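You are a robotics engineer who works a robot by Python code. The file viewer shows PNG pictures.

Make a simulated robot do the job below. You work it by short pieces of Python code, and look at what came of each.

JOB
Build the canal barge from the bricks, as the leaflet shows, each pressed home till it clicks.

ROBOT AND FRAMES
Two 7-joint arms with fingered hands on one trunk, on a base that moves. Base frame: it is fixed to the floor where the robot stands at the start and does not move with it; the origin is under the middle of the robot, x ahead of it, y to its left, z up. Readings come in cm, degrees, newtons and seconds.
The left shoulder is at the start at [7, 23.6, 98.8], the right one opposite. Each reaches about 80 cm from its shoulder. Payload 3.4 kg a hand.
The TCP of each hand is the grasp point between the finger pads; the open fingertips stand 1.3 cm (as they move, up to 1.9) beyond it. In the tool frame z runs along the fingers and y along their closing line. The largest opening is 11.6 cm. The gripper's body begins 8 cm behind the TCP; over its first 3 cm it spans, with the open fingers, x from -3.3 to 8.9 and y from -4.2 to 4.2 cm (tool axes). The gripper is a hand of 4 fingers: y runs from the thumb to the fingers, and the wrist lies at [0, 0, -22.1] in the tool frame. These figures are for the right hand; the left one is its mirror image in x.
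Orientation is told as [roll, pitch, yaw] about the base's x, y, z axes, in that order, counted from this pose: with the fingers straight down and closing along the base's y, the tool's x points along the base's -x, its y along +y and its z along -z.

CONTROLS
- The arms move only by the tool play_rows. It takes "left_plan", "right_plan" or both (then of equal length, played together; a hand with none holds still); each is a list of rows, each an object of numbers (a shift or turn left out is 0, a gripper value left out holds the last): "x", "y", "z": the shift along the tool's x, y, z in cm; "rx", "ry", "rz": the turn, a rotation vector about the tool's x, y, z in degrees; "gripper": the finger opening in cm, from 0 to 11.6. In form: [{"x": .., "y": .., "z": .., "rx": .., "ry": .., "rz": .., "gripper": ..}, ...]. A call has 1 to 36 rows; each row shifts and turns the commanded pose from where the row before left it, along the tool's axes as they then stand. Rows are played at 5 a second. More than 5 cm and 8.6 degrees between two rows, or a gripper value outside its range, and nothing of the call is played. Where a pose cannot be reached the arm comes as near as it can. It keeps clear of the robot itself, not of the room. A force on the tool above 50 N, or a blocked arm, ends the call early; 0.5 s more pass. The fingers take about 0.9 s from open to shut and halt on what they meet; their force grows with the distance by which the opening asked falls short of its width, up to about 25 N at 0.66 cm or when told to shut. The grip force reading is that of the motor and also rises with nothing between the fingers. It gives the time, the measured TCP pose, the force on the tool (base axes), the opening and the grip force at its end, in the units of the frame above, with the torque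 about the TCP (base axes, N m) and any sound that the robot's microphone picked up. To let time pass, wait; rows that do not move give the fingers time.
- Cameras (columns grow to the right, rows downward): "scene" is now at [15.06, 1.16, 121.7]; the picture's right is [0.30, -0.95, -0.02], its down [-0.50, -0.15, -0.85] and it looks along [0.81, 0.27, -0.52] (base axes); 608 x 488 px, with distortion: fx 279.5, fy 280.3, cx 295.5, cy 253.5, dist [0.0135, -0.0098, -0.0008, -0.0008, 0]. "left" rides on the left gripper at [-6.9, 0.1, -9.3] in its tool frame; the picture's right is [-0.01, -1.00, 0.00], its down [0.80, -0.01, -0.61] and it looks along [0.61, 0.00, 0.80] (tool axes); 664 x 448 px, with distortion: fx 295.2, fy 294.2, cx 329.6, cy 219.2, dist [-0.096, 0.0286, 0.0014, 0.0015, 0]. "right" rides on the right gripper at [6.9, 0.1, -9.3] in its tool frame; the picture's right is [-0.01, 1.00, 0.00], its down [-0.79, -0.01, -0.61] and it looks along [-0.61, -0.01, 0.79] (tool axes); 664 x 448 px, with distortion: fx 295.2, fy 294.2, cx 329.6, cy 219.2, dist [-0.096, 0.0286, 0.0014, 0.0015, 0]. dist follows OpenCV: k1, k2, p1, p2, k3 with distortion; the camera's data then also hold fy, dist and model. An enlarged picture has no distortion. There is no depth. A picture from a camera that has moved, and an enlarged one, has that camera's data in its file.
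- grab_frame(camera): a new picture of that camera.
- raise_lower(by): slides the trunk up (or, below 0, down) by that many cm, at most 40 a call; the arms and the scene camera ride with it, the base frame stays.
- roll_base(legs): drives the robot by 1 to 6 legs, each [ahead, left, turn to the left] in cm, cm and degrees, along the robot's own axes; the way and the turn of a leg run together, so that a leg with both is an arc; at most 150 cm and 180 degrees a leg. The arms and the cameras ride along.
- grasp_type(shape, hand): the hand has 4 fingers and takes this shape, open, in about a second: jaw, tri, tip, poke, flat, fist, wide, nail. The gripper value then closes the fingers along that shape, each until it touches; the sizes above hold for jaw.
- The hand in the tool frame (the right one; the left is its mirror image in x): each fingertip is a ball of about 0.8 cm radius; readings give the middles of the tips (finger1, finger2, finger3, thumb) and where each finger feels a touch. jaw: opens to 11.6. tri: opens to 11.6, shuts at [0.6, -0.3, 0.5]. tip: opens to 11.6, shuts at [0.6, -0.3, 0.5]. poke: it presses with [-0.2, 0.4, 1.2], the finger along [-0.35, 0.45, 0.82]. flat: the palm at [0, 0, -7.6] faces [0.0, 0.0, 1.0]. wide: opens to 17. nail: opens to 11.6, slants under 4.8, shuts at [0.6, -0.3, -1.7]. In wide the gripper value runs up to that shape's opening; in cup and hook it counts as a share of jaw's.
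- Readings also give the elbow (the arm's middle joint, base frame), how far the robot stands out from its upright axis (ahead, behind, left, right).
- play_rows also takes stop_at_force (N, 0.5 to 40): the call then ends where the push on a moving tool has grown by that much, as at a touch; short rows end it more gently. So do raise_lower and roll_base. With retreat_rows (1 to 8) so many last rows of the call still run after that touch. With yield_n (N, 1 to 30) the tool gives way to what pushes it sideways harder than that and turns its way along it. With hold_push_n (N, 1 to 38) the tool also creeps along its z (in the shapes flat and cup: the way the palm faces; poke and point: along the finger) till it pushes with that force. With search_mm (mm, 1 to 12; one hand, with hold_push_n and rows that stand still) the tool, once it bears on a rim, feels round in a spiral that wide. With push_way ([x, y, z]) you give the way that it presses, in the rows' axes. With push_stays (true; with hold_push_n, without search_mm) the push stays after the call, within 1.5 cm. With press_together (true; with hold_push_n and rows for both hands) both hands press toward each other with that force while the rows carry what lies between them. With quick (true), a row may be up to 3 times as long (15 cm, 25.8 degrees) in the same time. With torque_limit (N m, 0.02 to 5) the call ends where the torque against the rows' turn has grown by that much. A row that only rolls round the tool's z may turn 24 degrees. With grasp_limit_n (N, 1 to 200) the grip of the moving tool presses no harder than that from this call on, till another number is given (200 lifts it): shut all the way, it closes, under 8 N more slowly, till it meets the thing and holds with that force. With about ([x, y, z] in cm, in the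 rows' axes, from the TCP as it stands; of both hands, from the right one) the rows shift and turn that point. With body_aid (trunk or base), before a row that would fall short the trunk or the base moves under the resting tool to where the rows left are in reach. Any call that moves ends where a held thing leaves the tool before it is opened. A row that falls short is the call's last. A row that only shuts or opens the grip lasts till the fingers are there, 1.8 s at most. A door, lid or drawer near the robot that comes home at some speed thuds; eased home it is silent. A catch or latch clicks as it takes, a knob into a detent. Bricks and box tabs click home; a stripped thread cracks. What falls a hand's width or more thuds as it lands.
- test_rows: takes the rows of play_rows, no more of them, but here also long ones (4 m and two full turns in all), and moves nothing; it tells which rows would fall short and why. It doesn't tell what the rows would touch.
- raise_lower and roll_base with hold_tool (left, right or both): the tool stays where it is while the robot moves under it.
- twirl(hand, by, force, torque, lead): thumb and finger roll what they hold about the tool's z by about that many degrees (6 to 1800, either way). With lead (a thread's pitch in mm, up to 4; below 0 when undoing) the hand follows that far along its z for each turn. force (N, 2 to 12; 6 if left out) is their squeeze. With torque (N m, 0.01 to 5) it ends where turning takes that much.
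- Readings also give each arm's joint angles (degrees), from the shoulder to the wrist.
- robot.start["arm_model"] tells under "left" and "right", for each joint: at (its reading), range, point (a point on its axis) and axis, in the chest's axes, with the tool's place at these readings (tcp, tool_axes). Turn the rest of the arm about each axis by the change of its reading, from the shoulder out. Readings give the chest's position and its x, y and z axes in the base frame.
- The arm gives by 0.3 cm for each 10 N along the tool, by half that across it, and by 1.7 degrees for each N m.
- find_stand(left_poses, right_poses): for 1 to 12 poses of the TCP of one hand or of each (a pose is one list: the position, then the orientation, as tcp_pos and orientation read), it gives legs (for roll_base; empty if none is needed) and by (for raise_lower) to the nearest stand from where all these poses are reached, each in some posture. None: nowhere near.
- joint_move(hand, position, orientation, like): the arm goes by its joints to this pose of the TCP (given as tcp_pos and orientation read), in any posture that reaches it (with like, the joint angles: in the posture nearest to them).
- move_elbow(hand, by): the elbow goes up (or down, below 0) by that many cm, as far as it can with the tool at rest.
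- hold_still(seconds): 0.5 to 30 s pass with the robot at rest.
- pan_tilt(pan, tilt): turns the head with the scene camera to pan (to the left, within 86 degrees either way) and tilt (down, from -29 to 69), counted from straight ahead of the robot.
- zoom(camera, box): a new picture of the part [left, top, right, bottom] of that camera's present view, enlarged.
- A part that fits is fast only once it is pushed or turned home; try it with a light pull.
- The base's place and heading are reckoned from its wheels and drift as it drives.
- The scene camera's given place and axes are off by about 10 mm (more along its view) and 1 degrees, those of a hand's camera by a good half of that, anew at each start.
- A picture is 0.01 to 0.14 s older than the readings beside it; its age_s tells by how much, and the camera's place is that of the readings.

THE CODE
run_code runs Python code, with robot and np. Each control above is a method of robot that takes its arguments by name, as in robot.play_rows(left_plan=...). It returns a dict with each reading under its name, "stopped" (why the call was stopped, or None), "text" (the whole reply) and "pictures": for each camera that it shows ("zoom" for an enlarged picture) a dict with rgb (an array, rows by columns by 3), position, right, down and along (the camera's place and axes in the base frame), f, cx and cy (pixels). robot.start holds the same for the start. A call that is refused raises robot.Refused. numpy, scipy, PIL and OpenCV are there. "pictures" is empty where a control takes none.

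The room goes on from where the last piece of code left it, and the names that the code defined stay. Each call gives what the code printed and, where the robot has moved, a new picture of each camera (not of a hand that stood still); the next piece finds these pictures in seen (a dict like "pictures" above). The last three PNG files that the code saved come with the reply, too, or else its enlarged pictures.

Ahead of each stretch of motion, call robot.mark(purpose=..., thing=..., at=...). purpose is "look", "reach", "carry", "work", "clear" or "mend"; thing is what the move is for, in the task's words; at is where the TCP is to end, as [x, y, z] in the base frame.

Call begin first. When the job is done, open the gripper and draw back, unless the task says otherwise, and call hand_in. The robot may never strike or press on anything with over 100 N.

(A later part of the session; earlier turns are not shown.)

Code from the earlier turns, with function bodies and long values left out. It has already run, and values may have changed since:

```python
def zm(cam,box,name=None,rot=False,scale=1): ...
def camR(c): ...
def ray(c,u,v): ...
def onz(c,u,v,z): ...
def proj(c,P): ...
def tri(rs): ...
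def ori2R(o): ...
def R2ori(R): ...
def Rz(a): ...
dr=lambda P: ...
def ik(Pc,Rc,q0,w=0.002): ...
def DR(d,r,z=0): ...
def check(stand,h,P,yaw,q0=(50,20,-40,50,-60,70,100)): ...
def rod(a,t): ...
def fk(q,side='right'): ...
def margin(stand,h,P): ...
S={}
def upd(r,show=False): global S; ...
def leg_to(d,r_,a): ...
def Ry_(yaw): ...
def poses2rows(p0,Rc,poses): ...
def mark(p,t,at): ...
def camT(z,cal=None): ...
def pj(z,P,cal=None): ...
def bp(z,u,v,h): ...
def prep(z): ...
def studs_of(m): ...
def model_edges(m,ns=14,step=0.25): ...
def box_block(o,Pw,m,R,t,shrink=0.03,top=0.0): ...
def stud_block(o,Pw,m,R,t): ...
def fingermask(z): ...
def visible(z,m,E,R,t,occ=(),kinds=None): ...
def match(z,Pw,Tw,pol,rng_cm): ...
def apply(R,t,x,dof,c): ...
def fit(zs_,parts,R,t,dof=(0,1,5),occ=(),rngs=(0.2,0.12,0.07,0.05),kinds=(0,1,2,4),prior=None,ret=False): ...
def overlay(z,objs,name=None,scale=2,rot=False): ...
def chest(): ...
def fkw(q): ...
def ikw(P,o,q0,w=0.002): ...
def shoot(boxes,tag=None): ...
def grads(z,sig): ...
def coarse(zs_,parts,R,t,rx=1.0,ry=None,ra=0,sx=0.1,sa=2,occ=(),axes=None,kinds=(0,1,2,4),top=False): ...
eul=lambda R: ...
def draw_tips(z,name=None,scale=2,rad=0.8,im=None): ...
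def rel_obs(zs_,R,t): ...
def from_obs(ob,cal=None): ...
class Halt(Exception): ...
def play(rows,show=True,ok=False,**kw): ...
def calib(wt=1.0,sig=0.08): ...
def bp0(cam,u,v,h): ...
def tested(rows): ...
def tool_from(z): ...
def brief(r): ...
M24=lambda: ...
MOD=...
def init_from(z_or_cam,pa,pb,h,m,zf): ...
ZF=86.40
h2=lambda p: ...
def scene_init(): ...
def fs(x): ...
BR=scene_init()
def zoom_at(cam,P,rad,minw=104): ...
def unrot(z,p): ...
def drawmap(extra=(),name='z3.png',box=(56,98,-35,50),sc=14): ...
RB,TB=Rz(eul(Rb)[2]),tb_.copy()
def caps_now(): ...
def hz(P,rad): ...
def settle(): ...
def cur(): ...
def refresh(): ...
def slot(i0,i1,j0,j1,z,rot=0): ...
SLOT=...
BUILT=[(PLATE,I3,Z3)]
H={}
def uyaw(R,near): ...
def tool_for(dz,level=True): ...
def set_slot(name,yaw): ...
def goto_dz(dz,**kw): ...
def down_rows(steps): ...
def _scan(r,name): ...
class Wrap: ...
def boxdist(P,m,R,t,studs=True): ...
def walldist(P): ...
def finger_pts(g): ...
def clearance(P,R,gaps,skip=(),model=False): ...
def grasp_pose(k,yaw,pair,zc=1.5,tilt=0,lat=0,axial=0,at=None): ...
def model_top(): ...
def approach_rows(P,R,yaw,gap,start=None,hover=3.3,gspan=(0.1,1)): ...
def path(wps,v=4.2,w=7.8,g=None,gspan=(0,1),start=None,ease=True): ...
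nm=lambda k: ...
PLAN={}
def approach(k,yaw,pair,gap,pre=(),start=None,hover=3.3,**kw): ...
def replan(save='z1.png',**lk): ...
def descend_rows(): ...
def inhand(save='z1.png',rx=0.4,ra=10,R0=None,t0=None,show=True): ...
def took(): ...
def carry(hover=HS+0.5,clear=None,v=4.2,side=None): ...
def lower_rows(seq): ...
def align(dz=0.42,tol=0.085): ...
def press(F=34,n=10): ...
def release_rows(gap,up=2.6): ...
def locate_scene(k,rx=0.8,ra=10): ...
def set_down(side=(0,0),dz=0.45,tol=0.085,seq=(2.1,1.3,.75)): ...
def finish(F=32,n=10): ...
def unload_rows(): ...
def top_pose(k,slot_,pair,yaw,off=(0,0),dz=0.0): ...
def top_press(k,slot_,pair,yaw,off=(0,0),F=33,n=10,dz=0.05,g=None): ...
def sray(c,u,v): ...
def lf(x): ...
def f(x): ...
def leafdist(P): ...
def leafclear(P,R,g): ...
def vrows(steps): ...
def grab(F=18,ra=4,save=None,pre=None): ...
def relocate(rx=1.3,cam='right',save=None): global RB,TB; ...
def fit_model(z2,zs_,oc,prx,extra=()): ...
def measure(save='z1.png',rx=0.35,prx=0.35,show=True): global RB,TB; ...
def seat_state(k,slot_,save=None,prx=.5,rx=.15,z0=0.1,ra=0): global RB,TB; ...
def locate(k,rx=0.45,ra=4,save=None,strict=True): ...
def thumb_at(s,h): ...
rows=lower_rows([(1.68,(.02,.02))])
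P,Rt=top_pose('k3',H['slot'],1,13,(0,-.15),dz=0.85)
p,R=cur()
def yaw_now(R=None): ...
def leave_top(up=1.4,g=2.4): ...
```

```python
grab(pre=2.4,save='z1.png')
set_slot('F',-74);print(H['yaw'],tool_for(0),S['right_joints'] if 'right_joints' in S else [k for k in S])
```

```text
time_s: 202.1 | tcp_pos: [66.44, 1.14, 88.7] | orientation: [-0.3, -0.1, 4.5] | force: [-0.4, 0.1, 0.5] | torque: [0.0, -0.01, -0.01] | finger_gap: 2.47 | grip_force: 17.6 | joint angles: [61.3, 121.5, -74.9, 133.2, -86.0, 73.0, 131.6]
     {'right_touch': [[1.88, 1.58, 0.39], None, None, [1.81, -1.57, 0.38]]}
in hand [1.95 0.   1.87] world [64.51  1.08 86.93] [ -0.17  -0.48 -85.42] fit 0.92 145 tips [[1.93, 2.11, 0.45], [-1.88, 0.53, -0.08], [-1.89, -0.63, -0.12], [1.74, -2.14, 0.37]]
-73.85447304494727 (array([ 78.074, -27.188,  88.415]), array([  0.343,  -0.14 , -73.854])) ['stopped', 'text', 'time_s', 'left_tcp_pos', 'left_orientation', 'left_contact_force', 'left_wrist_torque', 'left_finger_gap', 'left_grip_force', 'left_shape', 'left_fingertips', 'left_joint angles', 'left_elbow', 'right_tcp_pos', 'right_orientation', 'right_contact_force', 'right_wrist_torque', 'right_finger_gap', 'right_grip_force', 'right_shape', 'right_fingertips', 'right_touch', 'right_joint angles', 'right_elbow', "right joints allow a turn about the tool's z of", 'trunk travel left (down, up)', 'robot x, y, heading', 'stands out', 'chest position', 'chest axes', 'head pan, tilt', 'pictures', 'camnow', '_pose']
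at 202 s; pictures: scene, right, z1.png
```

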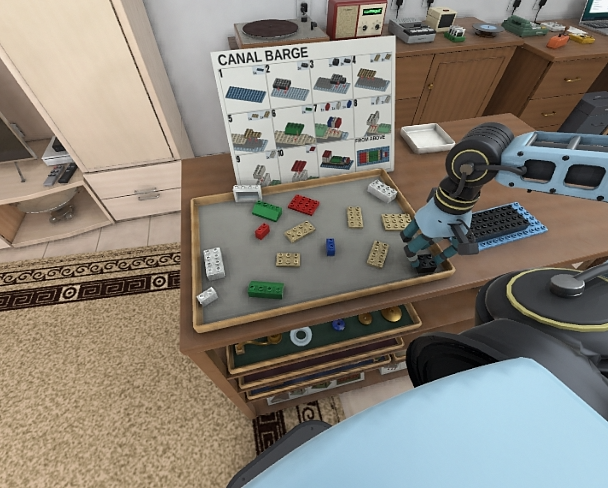

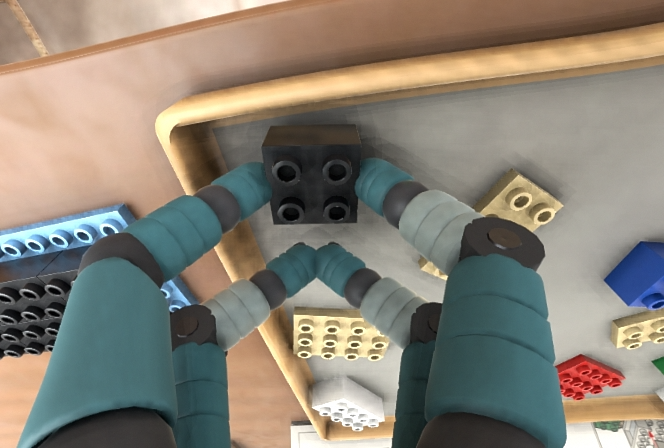

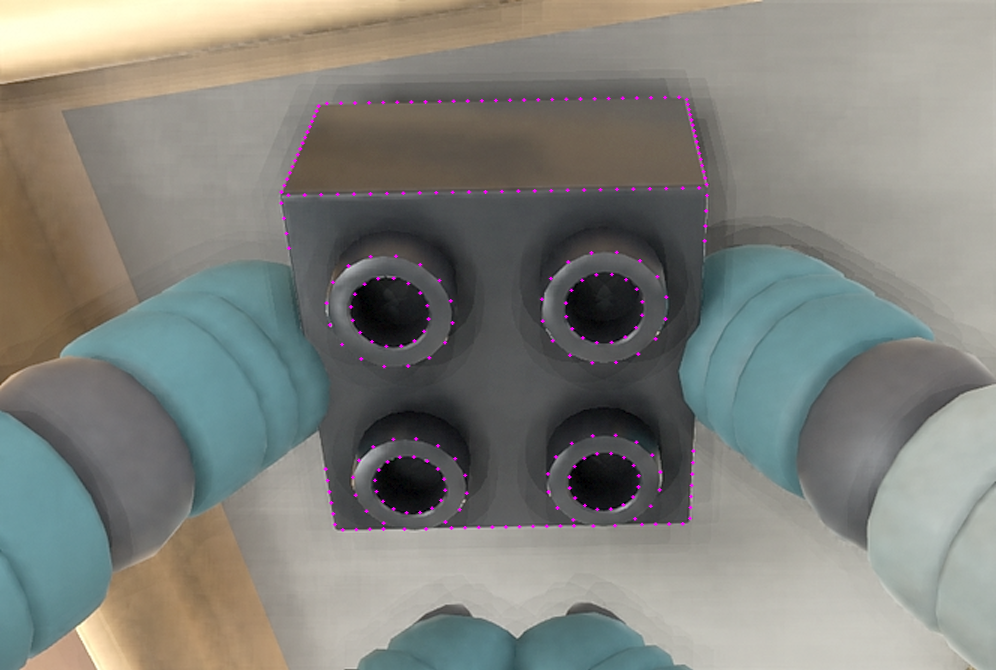

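```python
P,o=tool_for(0);print(clearance(P,ori2R(o),[3.2,4.2],model=True))
carry(hover=2.5,side=(.25,0,0))
inhand(save=None,ra=2);relocate(.9);measure()
```

```text
{'built0': 0.22, 'built4': 0.86, 'built5': 0.88, 'built1': 7.2}
time_s: 206.3 | tcp_pos: [78.18, -27.62, 90.88] | orientation: [0.5, 0.0, -73.9] | force: [0.0, 0.3, -0.5] | torque: [0.01, 0.01, -0.01] | finger_gap: 2.45 | grip_force: 18.4 | joint angles: [57.5, 108.4, -75.7, 59.3, -72.4, 80.4, 147.6]
     {'right_touch': [[1.9, 1.65, 0.4], None, None, [1.87, -1.61, 0.45]]}
in hand [ 1.92 -0.01  1.89] world [ 77.55 -25.68  89.  ] [   0.02   -0.36 -163.77] fit 0.72 128 tips [[1.93, 2.11, 0.45], [-1.88, 0.53, -0.08], [-1.89, -0.63, -0.12], [1.74, -2.14, 0.37]]
plate by right [ 75.21 -17.68  85.94] [ -0.13  -0.22 -73.94] moved [-0.09 -0.04  0.04] 0.56 0.56 372
in hand [ 1.92 -0.01  1.89] fit 0.71 125 | plate [ 75.21 -17.68  85.95] [ -0.08  -0.2  -73.94] fit 0.58 503
  brick vs slot: shift [0.343 0.032 2.376] turn [-0.27  0.2   0.04]
at 206 s; pictures: scene, right, z1.png
```

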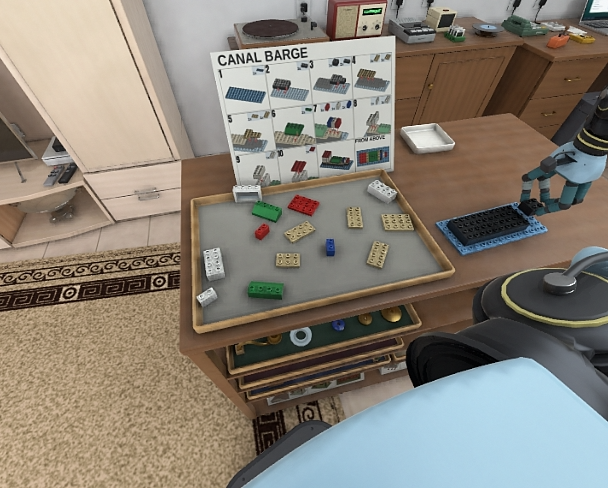

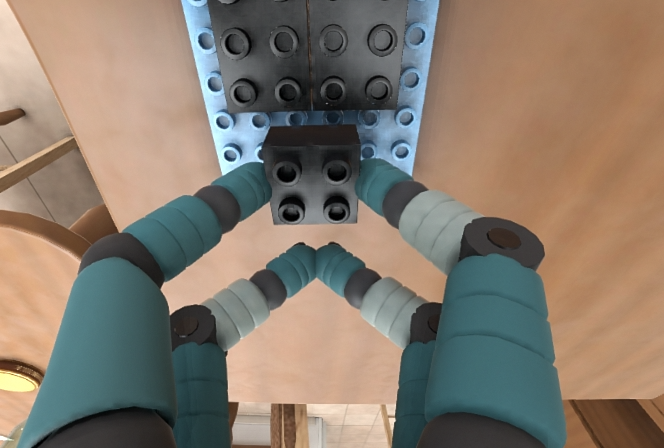

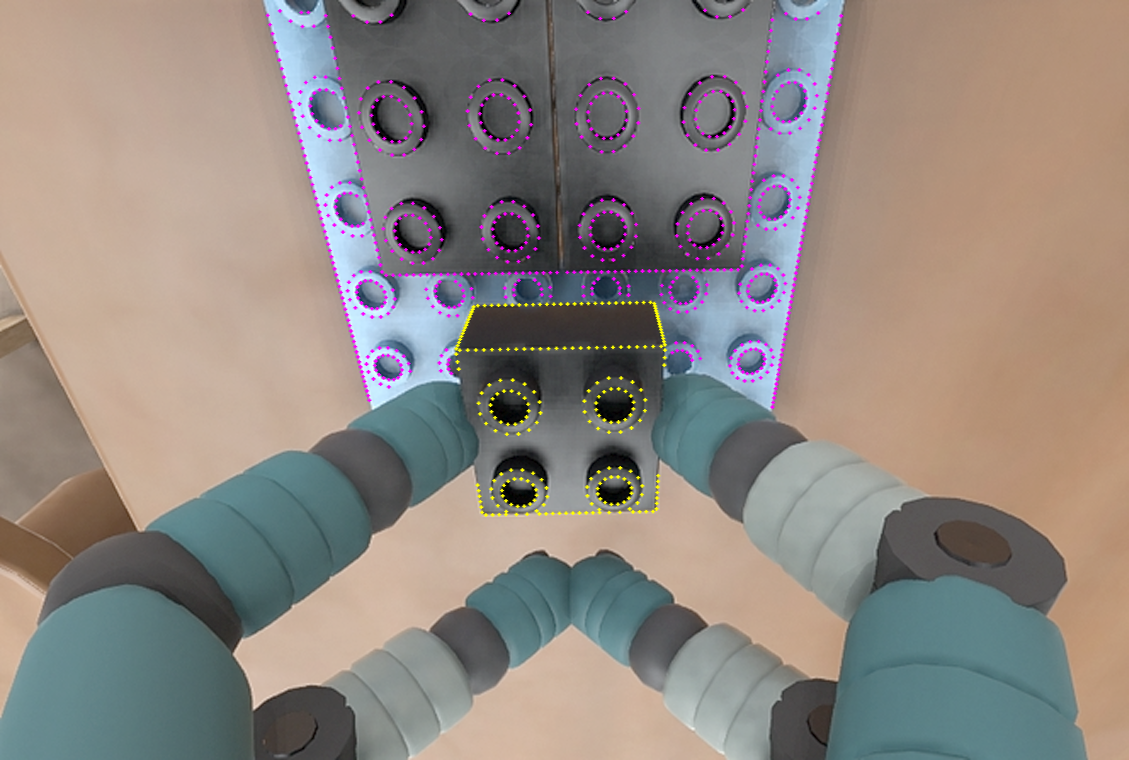

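```python
set_down((.2,0));h=finish(F=22,n=9)
```

```text
in hand [ 1.94 -0.    1.86] fit 0.6 118 | plate [ 75.26 -17.59  85.9 ] [ -0.09  -0.07 -73.89] fit 0.62 472
  brick vs slot: shift [-0.037 -0.01   0.454] turn [-0.14  0.28  0.13]
time_s: 209.7 | tcp_pos: [78.07, -27.15, 88.31] | orientation: [0.9, 0.0, -74.1] | force: [2.5, -3.1, 20.5] | torque: [0.38, 0.02, -0.02] | finger_gap: 2.48 | grip_force: 17.8 | joint angles: [62.2, 107.1, -83.7, 59.7, -71.8, 76.2, 148.0]
     {'right_mean force': [0.98, -1.67, 12.34], 'right_touch': [[1.85, 1.68, 0.54], None, None, [1.91, -1.57, 0.42]], 'heard': 'click'}
   tips [[1.93, 2.11, 0.45], [-1.88, 0.53, -0.08], [-1.89, -0.63, -0.12], [1.84, -2.03, 0.34]]
in hand [1.93 0.03 1.71] world [ 77.5  -25.2   86.65] [  -0.2     0.3  -163.86] fit 0.7 124 tips [[1.93, 2.11, 0.45], [-1.88, 0.53, -0.08], [-1.89, -0.63, -0.12], [1.84, -2.03, 0.34]]
in hand [1.9  0.03 1.74] fit 0.67 118 | plate [ 75.27 -17.54  85.99] [ -0.05  -0.13 -73.92] fit 0.6 447
  brick vs slot: shift [ 0.005  0.022 -0.019] turn [0.39 0.04 0.02]
HEARD click
at 210 s; pictures: scene, right, z1.png
```

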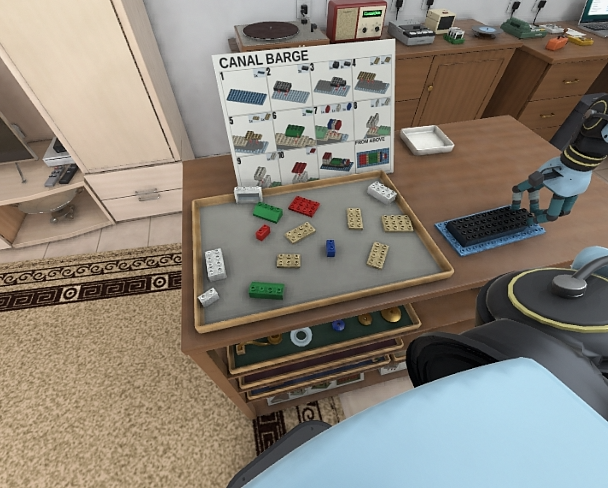

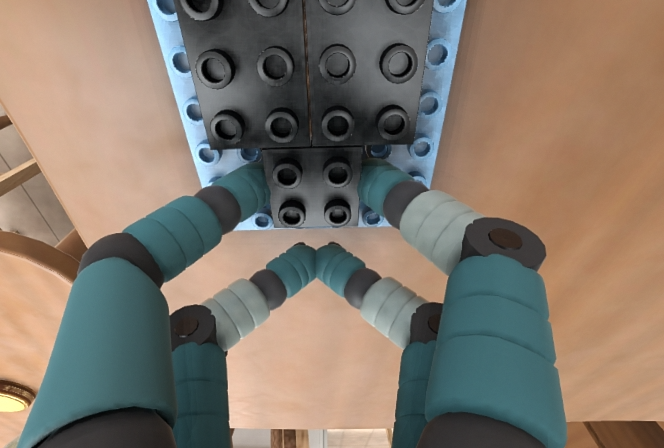

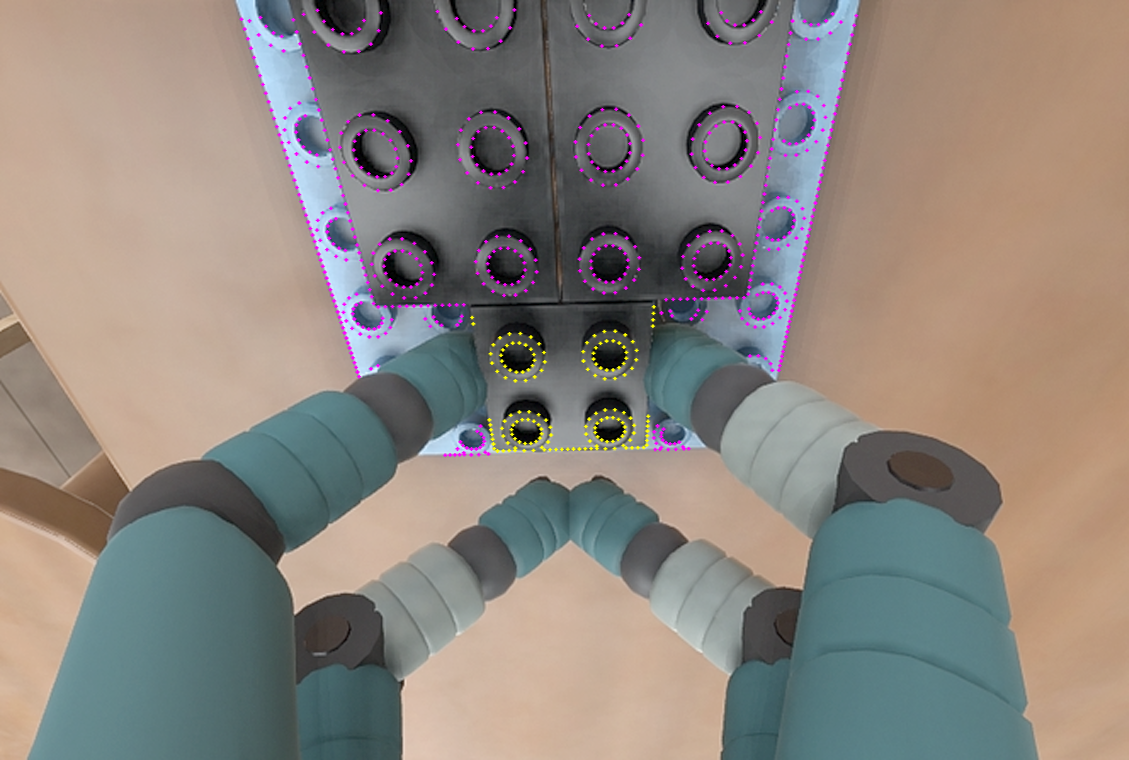

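```python
from PIL import Image
for n_,b in enumerate(([300,55,400,135],[222,100,322,180],[310,95,400,172])):
    r=robot.zoom(camera='scene',box=b);im=r['pictures']['zoom']['rgb'];Image.fromarray(np.array(im,dtype=np.uint8)).resize((im.shape[1]*2,im.shape[0]*2),Image.LANCZOS).save('z%d.png'%(n_+1))
for k,v in SLOT.items(): print(k,eul(v[0]),v[1])
print(MOD['t34'],MOD['ta'],MOD['t23'],MOD['r34'])
```

```text
A [0. 0. 0.] [-3.2  -1.6   0.64]
B [0. 0. 0.] [-3.2   1.6   0.64]
C [ 0.  0. 90.] [-8.    0.    0.64]
D [0. 0. 0.] [ 3.2  -1.6   0.64]
E [0. 0. 0.] [3.2  1.6  0.64]
F [0. 0. 0.] [8.   0.   0.64]
T1 [ 0.  0. 90.] [-7.2   0.    2.56]
T2 [ 0.  0. 90.] [-3.2   0.    2.56]
T3 [ 0.  0. 90.] [0.   0.   2.56]
T4 [ 0.  0. 90.] [3.2  0.   2.56]
T5 [0. 0. 0.] [7.2  0.   2.56]
G1 [0. 0. 0.] [ 0.  -1.6  3.2]
G2 [  0.   0. 180.] [0.  1.6 3.2]
BL [ 0.  0. 90.] [5.6 0.  3.2]
WH [ 0.  0. 90.] [7.2 0.  3.2]
RD [ 0.  0. 90.] [8.8 0.  3.2]
W1 [ 0.  0. 90.] [-8.   0.   3.2]
WIN [ 0.  0. 90.] [-5.6  0.   3.2]
W2 [ 0.  0. 90.] [-8.    0.    5.12]
ROOF [ 0.  0. 90.] [-7.2   0.    7.04]
{'n': (4, 3), 'h': 0.64} {'n': (4, 2), 'h': 0.64} {'n': (3, 2), 'h': 0.64} {'n': (4, 3), 'h': 0.64}
at 210 s; pictures: z1.png, z2.png, z3.png
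```

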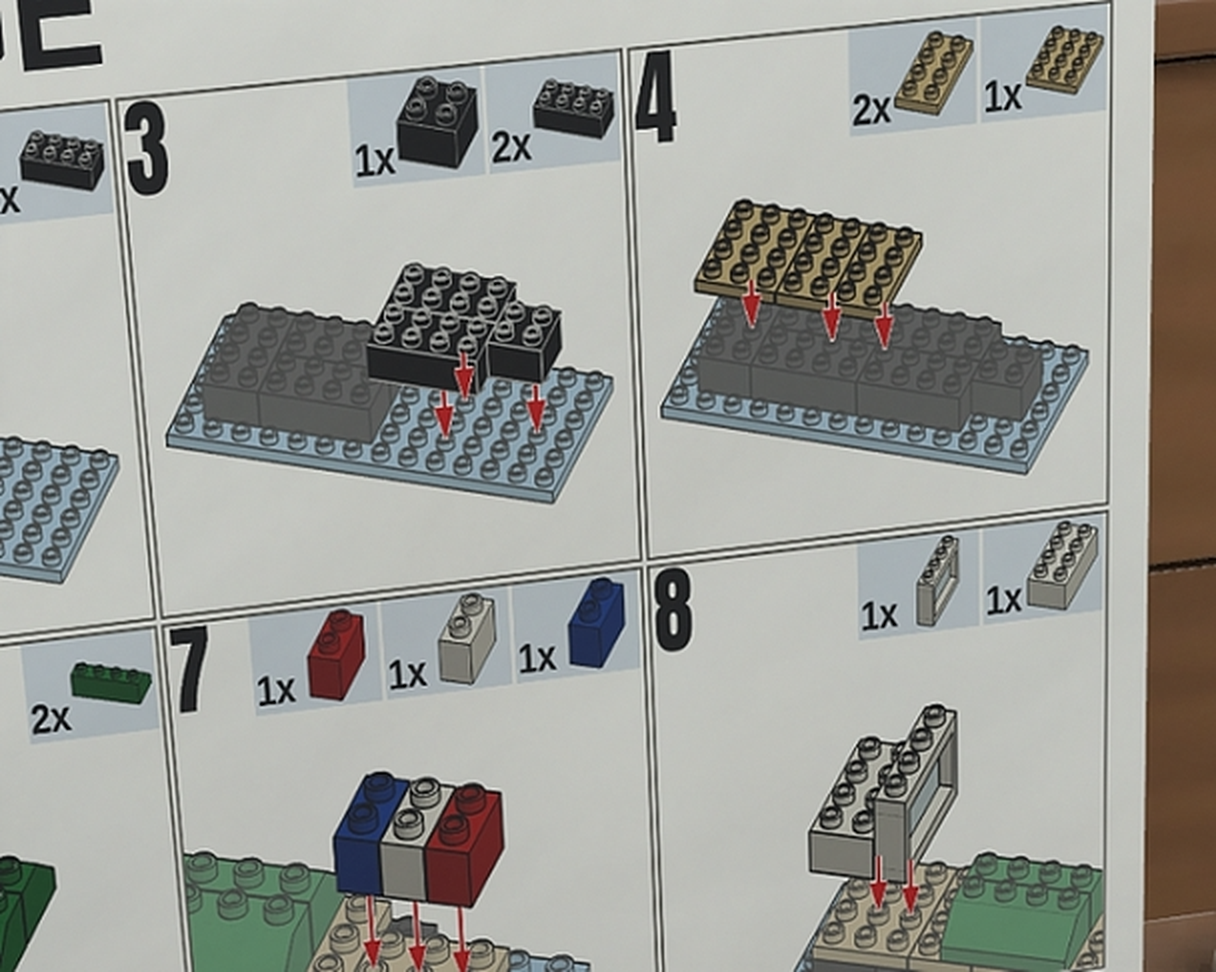

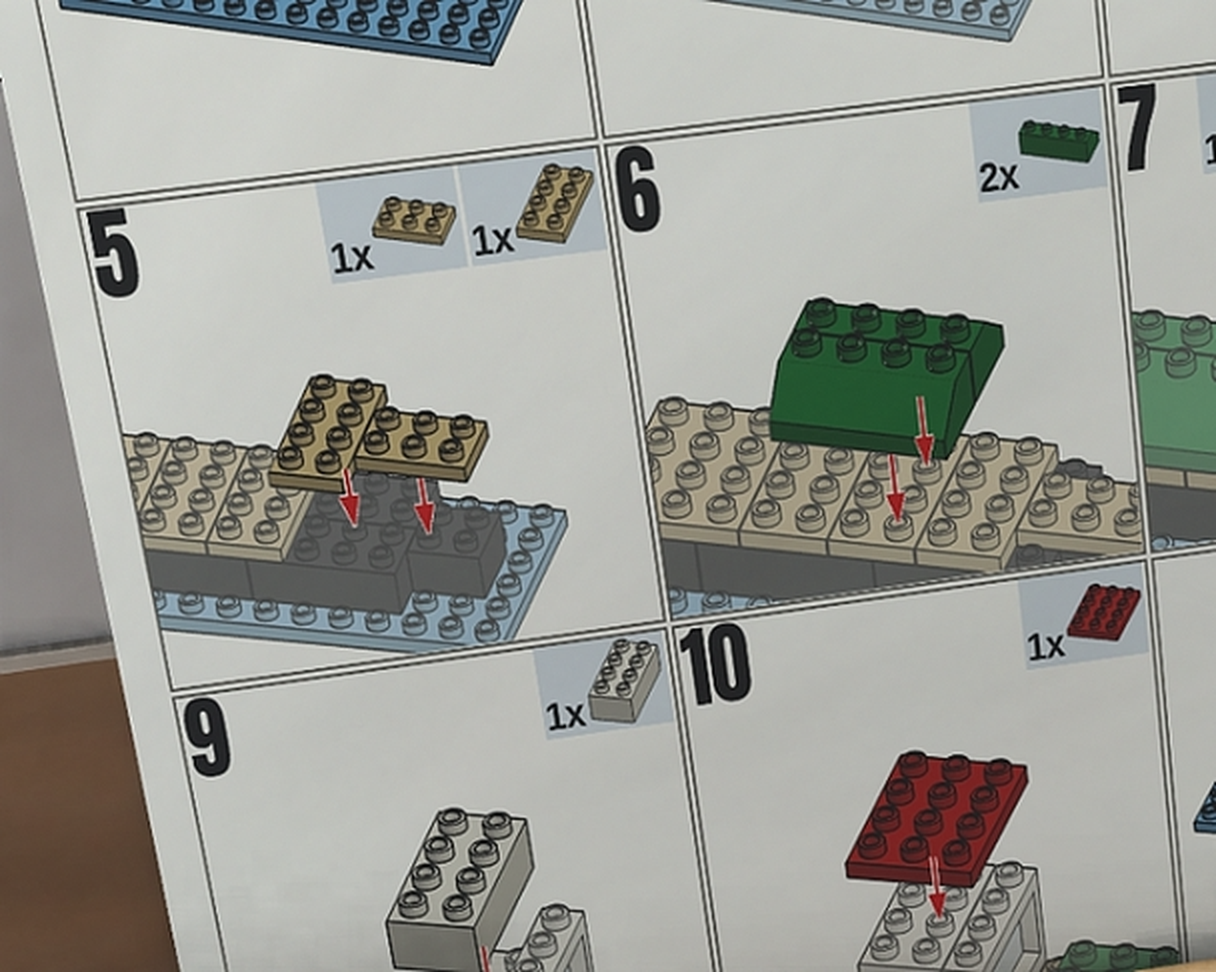

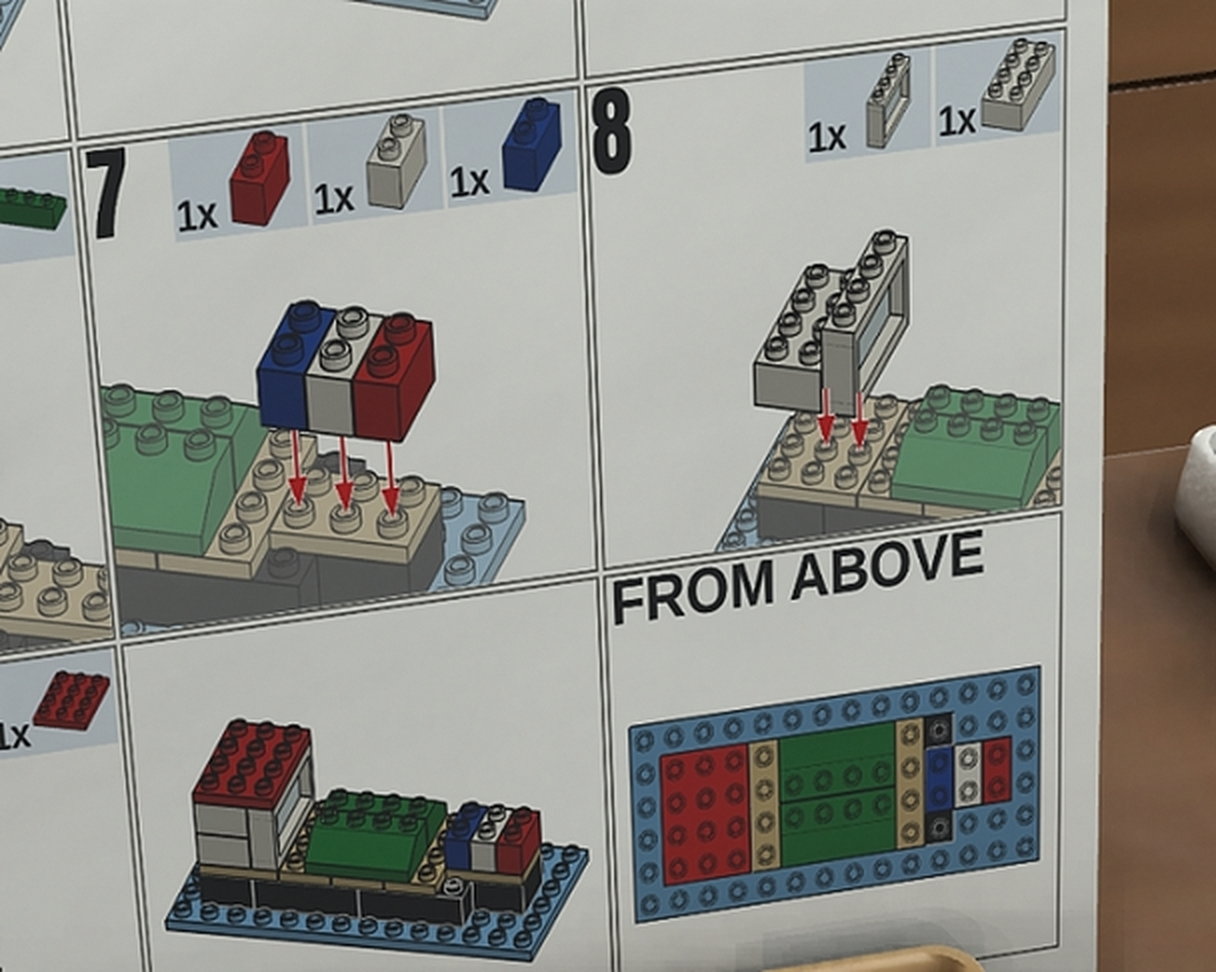

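```python
print(S['right_contact_force'],S['time_s'])
for _ in range(2):
    r=robot.hold_still(seconds=0.5);upd(r);print(r['time_s'],r['right_contact_force'],r.get('right_mean force'),r['right_tcp_pos'],r['right_grip_force'],r['right_fingertips'])
```

```text
[2.5, -3.1, 20.5] 209.7
210.2 [2.5, -3.9, 20.9] [2.62, -3.88, 20.66] [78.06, -27.15, 88.3] 18.5 [[1.93, 2.11, 0.45], [-1.88, 0.53, -0.08], [-1.89, -0.63, -0.12], [1.84, -2.03, 0.34]]
210.7 [2.7, -3.3, 20.0] [2.34, -3.76, 20.32] [78.06, -27.15, 88.3] 17.4 [[1.93, 2.11, 0.45], [-1.88, 0.53, -0.08], [-1.89, -0.63, -0.12], [1.84, -2.03, 0.34]]
at 211 s; pictures: scene
```

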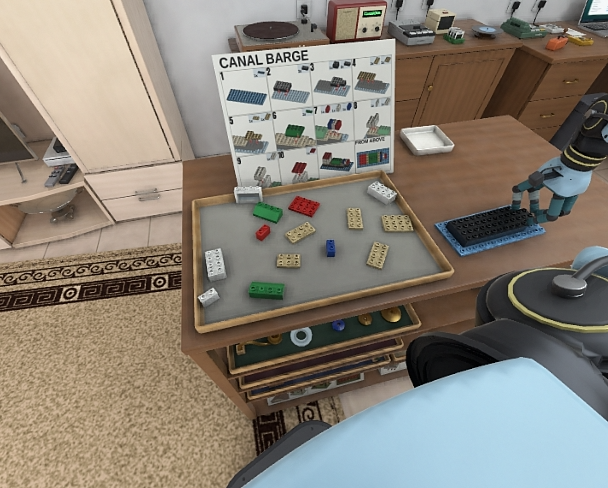

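```python
P,R=grasp_pose('t34',89.2,0,zc=.85);print(P,clearance(P,R,[5.8]))
release_rows(4.2)
approach('t34',89.2,0,5.8,zc=.95);replan()
```

```text
[77.007  3.167 87.73 ] {'wall': 0.2, 't34': 0.55, 'w2': 1.7, 'tc': 2.48}
built F 6
time_s: 213.1 | tcp_pos: [78.12, -27.18, 90.39] | orientation: [0.4, -0.2, -74.1] | force: [0.1, 0.3, 0.6] | torque: [0.0, -0.01, 0.01] | finger_gap: 4.24 | grip_force: 0.1 | joint angles: [61.0, 108.5, -78.9, 61.2, -74.0, 79.4, 149.1]
time_s: 218.3 | tcp_pos: [76.84, 3.25, 91.24] | orientation: [0.0, -0.2, 89.3] | force: [0.2, 0.7, 0.5] | torque: [0.03, -0.01, -0.03] | finger_gap: 5.74 | grip_force: 0.1 | joint angles: [64.0, 100.7, -67.9, 109.7, -86.8, 84.9, 43.4]
located t34 [76.932  3.076 86.485] -91.05 moved [-0.07 -0.09  0.08] 0.89 373
clearance {'wall': 0.18, 't34': 0.57, 'w2': 1.79, 'tc': 2.53}
at 218 s; pictures: scene, right, z1.png
```

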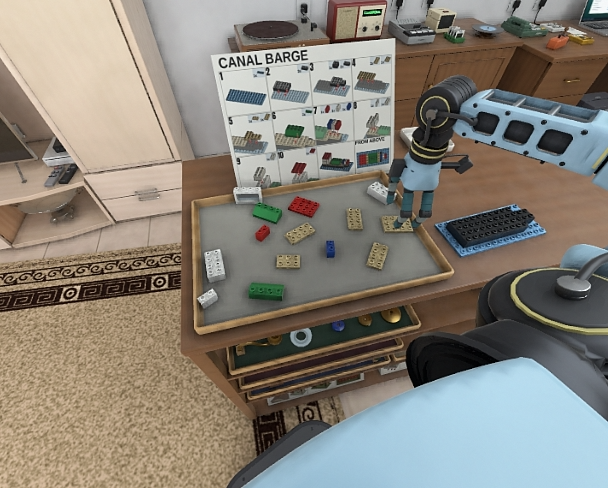

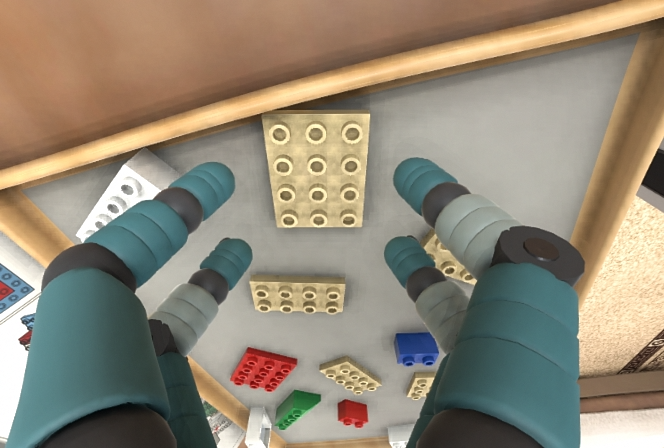

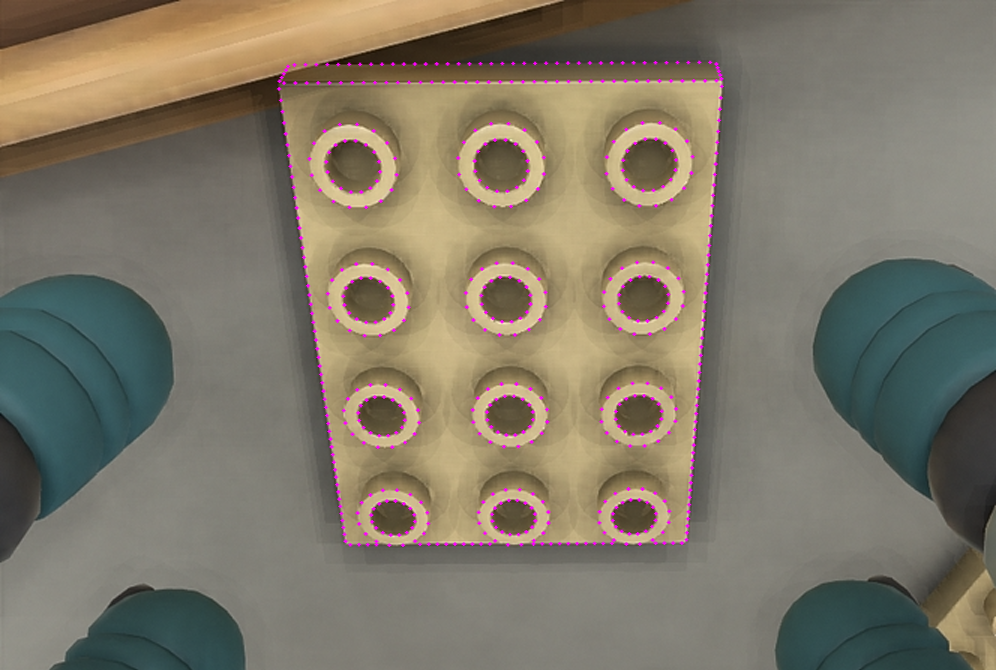

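```python
PLAN['P']=PLAN['P']-ori2R(PLAN['o'])[:,0]*0.15
play(descend_rows(),show=False)
r=play([dict(),dict(),dict()],hold_push_n=2.5);print(r['right_fingertips']);settle();print(cur()[0],cur()[0][2]-BR['t34'][1][2])
```

```text
time_s: 220.3 | tcp_pos: [76.88, 3.24, 87.83] | orientation: [-0.1, 0.3, 88.8] | force: [0.1, -0.5, 1.5] | torque: [0.0, 0.05, -0.01] | finger_gap: 5.75 | grip_force: 0.2 | joint angles: [61.0, 99.4, -70.8, 109.1, -89.1, 79.7, 44.5]
     {'right_mean force': [-0.19, 0.15, 0.26], 'right_touch': [[1.6, 3.96, 1.23], None, None, None]}
[[1.9, 3.69, 0.53], [-1.91, 3.71, 0.41], [-1.87, -3.69, 0.36], [1.76, -3.69, 0.38]]
[76.864  3.236 87.862] 1.3767964164795075
at 220 s; pictures: scene, right
```

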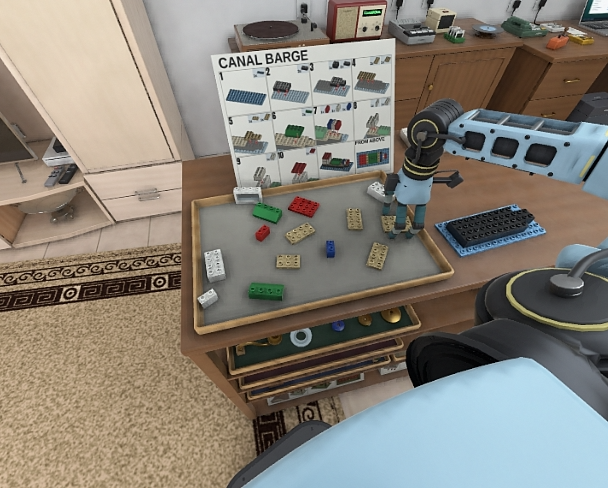

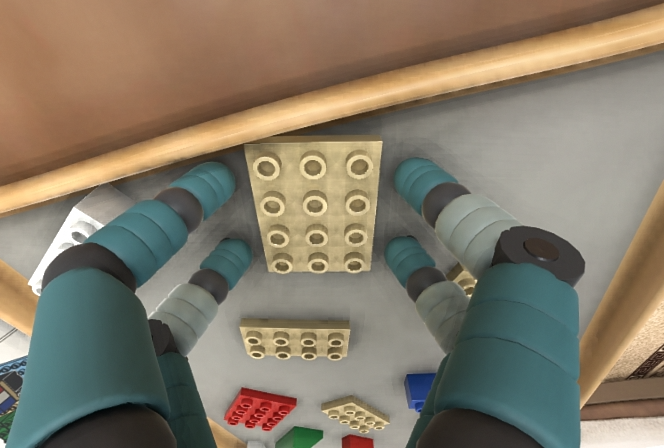

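```python
r=play([dict(),dict(),dict(),dict(gripper=0),dict(),dict()],hold_push_n=4,grasp_limit_n=6);print(r['right_fingertips']);settle();print(cur()[0],cur()[0][2]-BR['t34'][1][2])
```

```text
time_s: 222.4 | tcp_pos: [76.82, 3.11, 87.86] | orientation: [-0.2, 0.3, 88.8] | force: [-0.1, -0.3, 5.1] | torque: [0.0, 0.01, -0.01] | finger_gap: 4.05 | grip_force: 5.1 | joint angles: [61.0, 99.5, -70.8, 109.0, -89.0, 79.6, 44.4]
     {'right_mean force': [0.2, 0.32, 3.98], 'right_touch': [[1.93, 2.42, 0.84], [-1.76, 2.33, 0.73], [-1.91, -2.3, 0.78], [1.77, -2.22, 0.81]]}
[[1.99, 3.01, 0.44], [-1.93, 2.88, 0.49], [-1.92, -2.9, 0.46], [1.8, -2.73, 0.55]]
[76.979  3.145 87.882] 1.3970701271179422
at 222 s; pictures: scene, right
```

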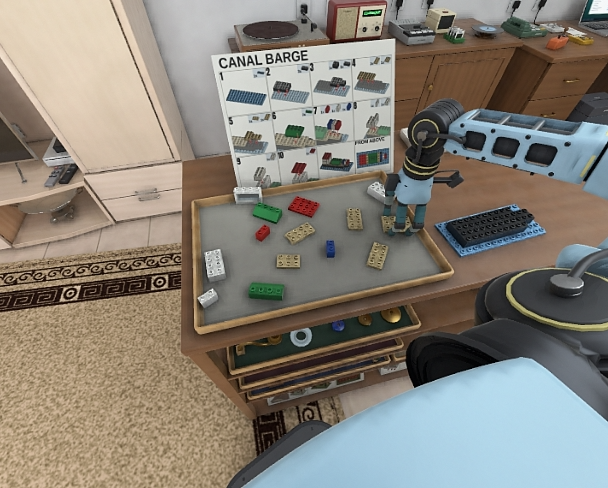

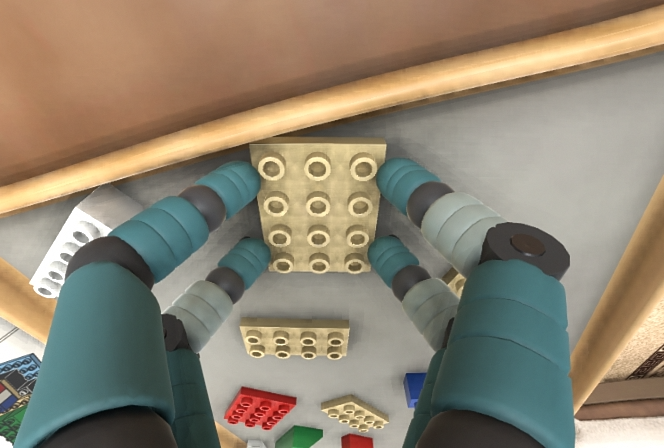

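```python
k='t34';R_,c_=locate(k,rx=.3,ra=2);p,R=cur();BR.pop(k);H.clear();H.update(k=k,R=R.T@R_,t=R.T@(c_-p));print(H['t'])
mark('carry',nm(k),TB+RB@SLOT['T1'][1]+[0,0,1.3])
r=play(vrows([.1,.12,.15,.2,0,0]),grasp_limit_n=6);inhand(ra=2,rx=.25)
```

```text
located t34 [76.866  3.097 86.468] -92.5 moved [-0.07  0.02 -0.02] 0.94 358
[0.043 0.114 1.414]
time_s: 224.2 | tcp_pos: [76.74, 3.16, 88.6] | orientation: [-0.2, 0.3, 88.8] | force: [-0.2, -0.2, 5.5] | torque: [-0.06, 0.05, -0.03] | finger_gap: 2.89 | grip_force: 6.5 | joint angles: [61.3, 99.7, -70.0, 109.2, -88.7, 80.7, 44.4]
     {'right_mean force': [-0.29, 0.38, 3.72], 'right_touch': [[1.97, 2.0, 1.03], [-2.34, 1.97, 1.04], [-2.22, -1.9, 1.08], [2.25, -1.88, 1.14]]}
in hand [0.04 0.07 2.04] world [76.82  3.03 86.54] [  0.09  -0.21 -91.93] fit 0.9 231 tips [[1.92, 2.01, 0.3], [-1.9, 2.1, 0.3], [-1.86, -1.94, 0.29], [1.78, -1.9, 0.39]]
at 224 s; pictures: scene, right, z1.png
```

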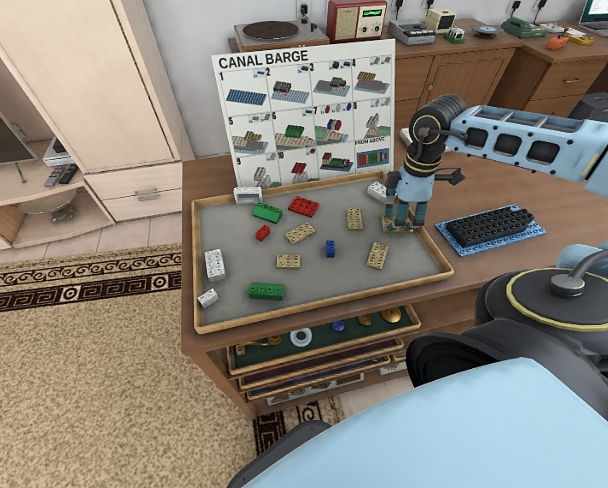

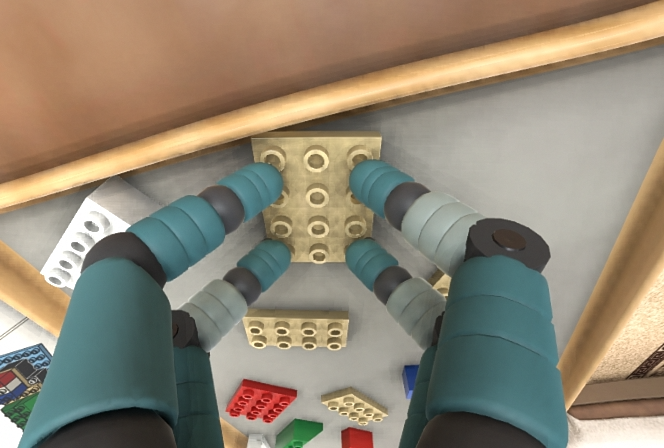

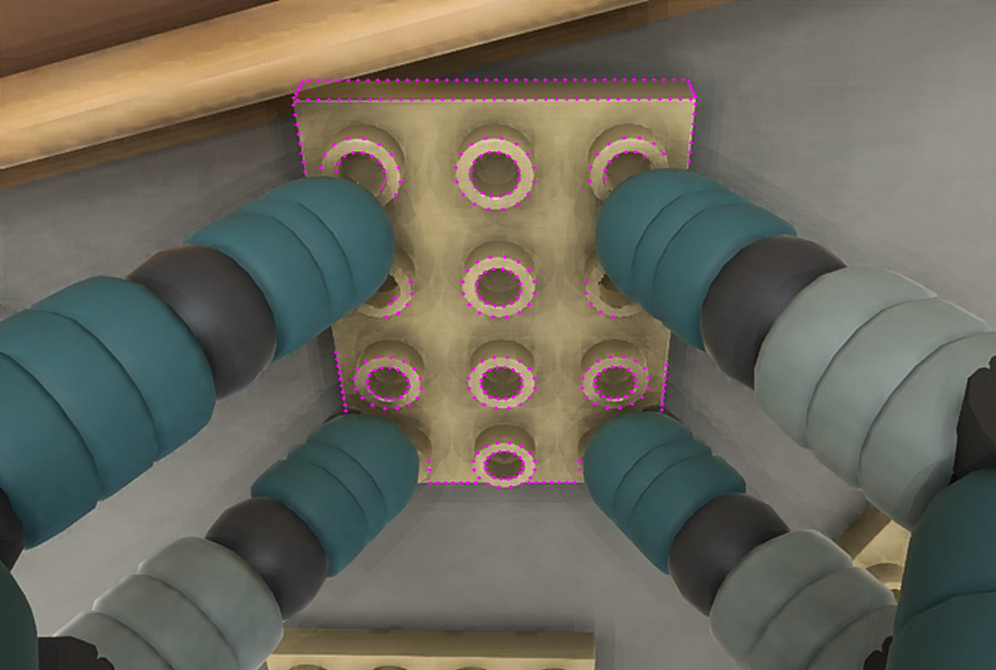

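```python
p,R=cur();BR['t34']=(R@H['R'],np.r_[(p+R@H['t'])[:2],ZF+.06]);H.clear()
mark('mend',nm('t34'),p+[0,0,2.6])
rows=vrows([.3,1.2,1.3]);rows[0]['gripper']=5.0
play(rows,show=False)
r=upd(robot.grasp_type(shape='nail',hand='right'));brief(r);print(r['right_fingertips'],r['text'][:600])
r=play([dict(gripper=5.6)]);print(r['right_fingertips'])
```

```text
time_s: 226.4 | tcp_pos: [76.93, 3.19, 91.1] | orientation: [-0.1, 0.3, 88.8] | force: [-0.1, -0.4, -0.7] | torque: [0.0, 0.02, -0.02] | finger_gap: 11.39 | grip_force: 0.1 | joint angles: [62.7, 100.2, -66.9, 109.4, -87.1, 85.0, 44.2]
[[1.98, 6.53, 0.48], [-1.86, 6.54, 0.48], [-1.89, -6.4, 0.49], [1.83, -6.44, 0.44]] time_s: 226.4
left_tcp_pos: [31.48, 75.12, 128.97]
left_orientation: [0.1, -0.1, 32.9]
left_contact_force: [0.1, -0.7, -0.8]
left_wrist_torque: [0.0, 0.0, 0.0]
left_finger_gap: 11.58
left_grip_force: 0.0
left_shape: jaw
left_fingertips: [[-1.86, 6.62, 0.45], [1.89, 6.57, 0.46], [1.87, -6.55, 0.53], [-1.82, -6.58, 0.45]]
left_joint angles: [-0.2, 145.5, 19.7, 74.9, 144.4, -113.3, 97.4]
left_elbow: [7.81, 61.98, 136.66]
right_tcp_pos: [76.93, 3.19, 91.1]
right_orientation: [-0.1, 0.3, 88.8]
right_contact_force: [-0.1, -0.4, -0.7]
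right_wrist_torque: [0.0, 0.02, -0.02]
right_finger_gap: 11.39
rig
time_s: 228.1 | tcp_pos: [76.93, 3.19, 91.09] | orientation: [-0.1, 0.3, 88.8] | force: [0.1, 0.0, 0.0] | torque: [0.01, 0.01, 0.01] | finger_gap: 5.62 | grip_force: 0.0 | joint angles: [62.7, 100.2, -66.9, 109.4, -87.1, 85.0, 44.2]
     {'right_mean force': [0.09, 0.01, -0.16]}
[[1.86, 3.5, -0.82], [-1.9, 3.6, -0.83], [-1.94, -3.48, -0.89], [1.79, -3.57, -0.92]]
at 228 s; pictures: scene, right
```

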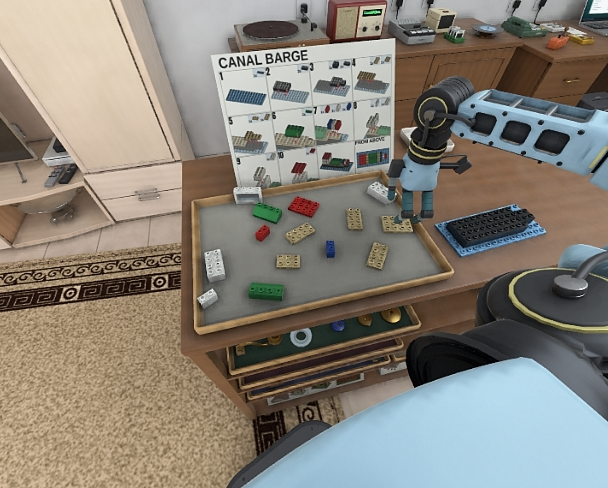

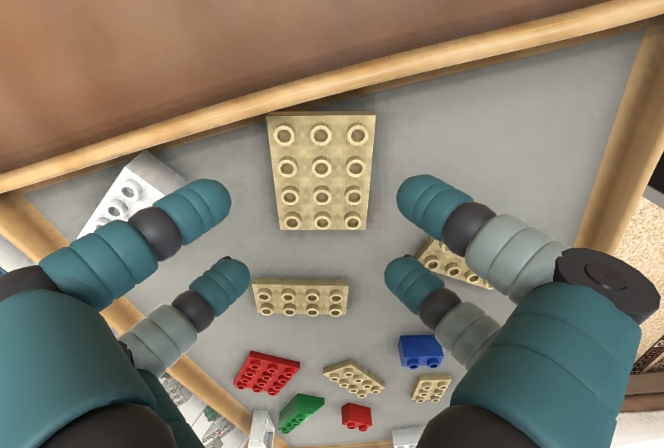

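```python
settle();p,R=cur()
def savez(z,n,s=1.5):
    im=np.array(z['rgb'],dtype=np.uint8);Image.fromarray(im).resize((int(im.shape[1]*s),int(im.shape[0]*s)),Image.LANCZOS).save(n)
savez(robot.zoom(camera='right',box=[150,150,310,320])['pictures']['zoom'],'z1.png')
savez(robot.zoom(camera='right',box=[370,160,490,320])['pictures']['zoom'],'z2.png')
savez(zoom_at('scene',p+[0,0,1.5],6),'z3.png')
```

```text
at 228 s; pictures: z1.png, z2.png, z3.png
```

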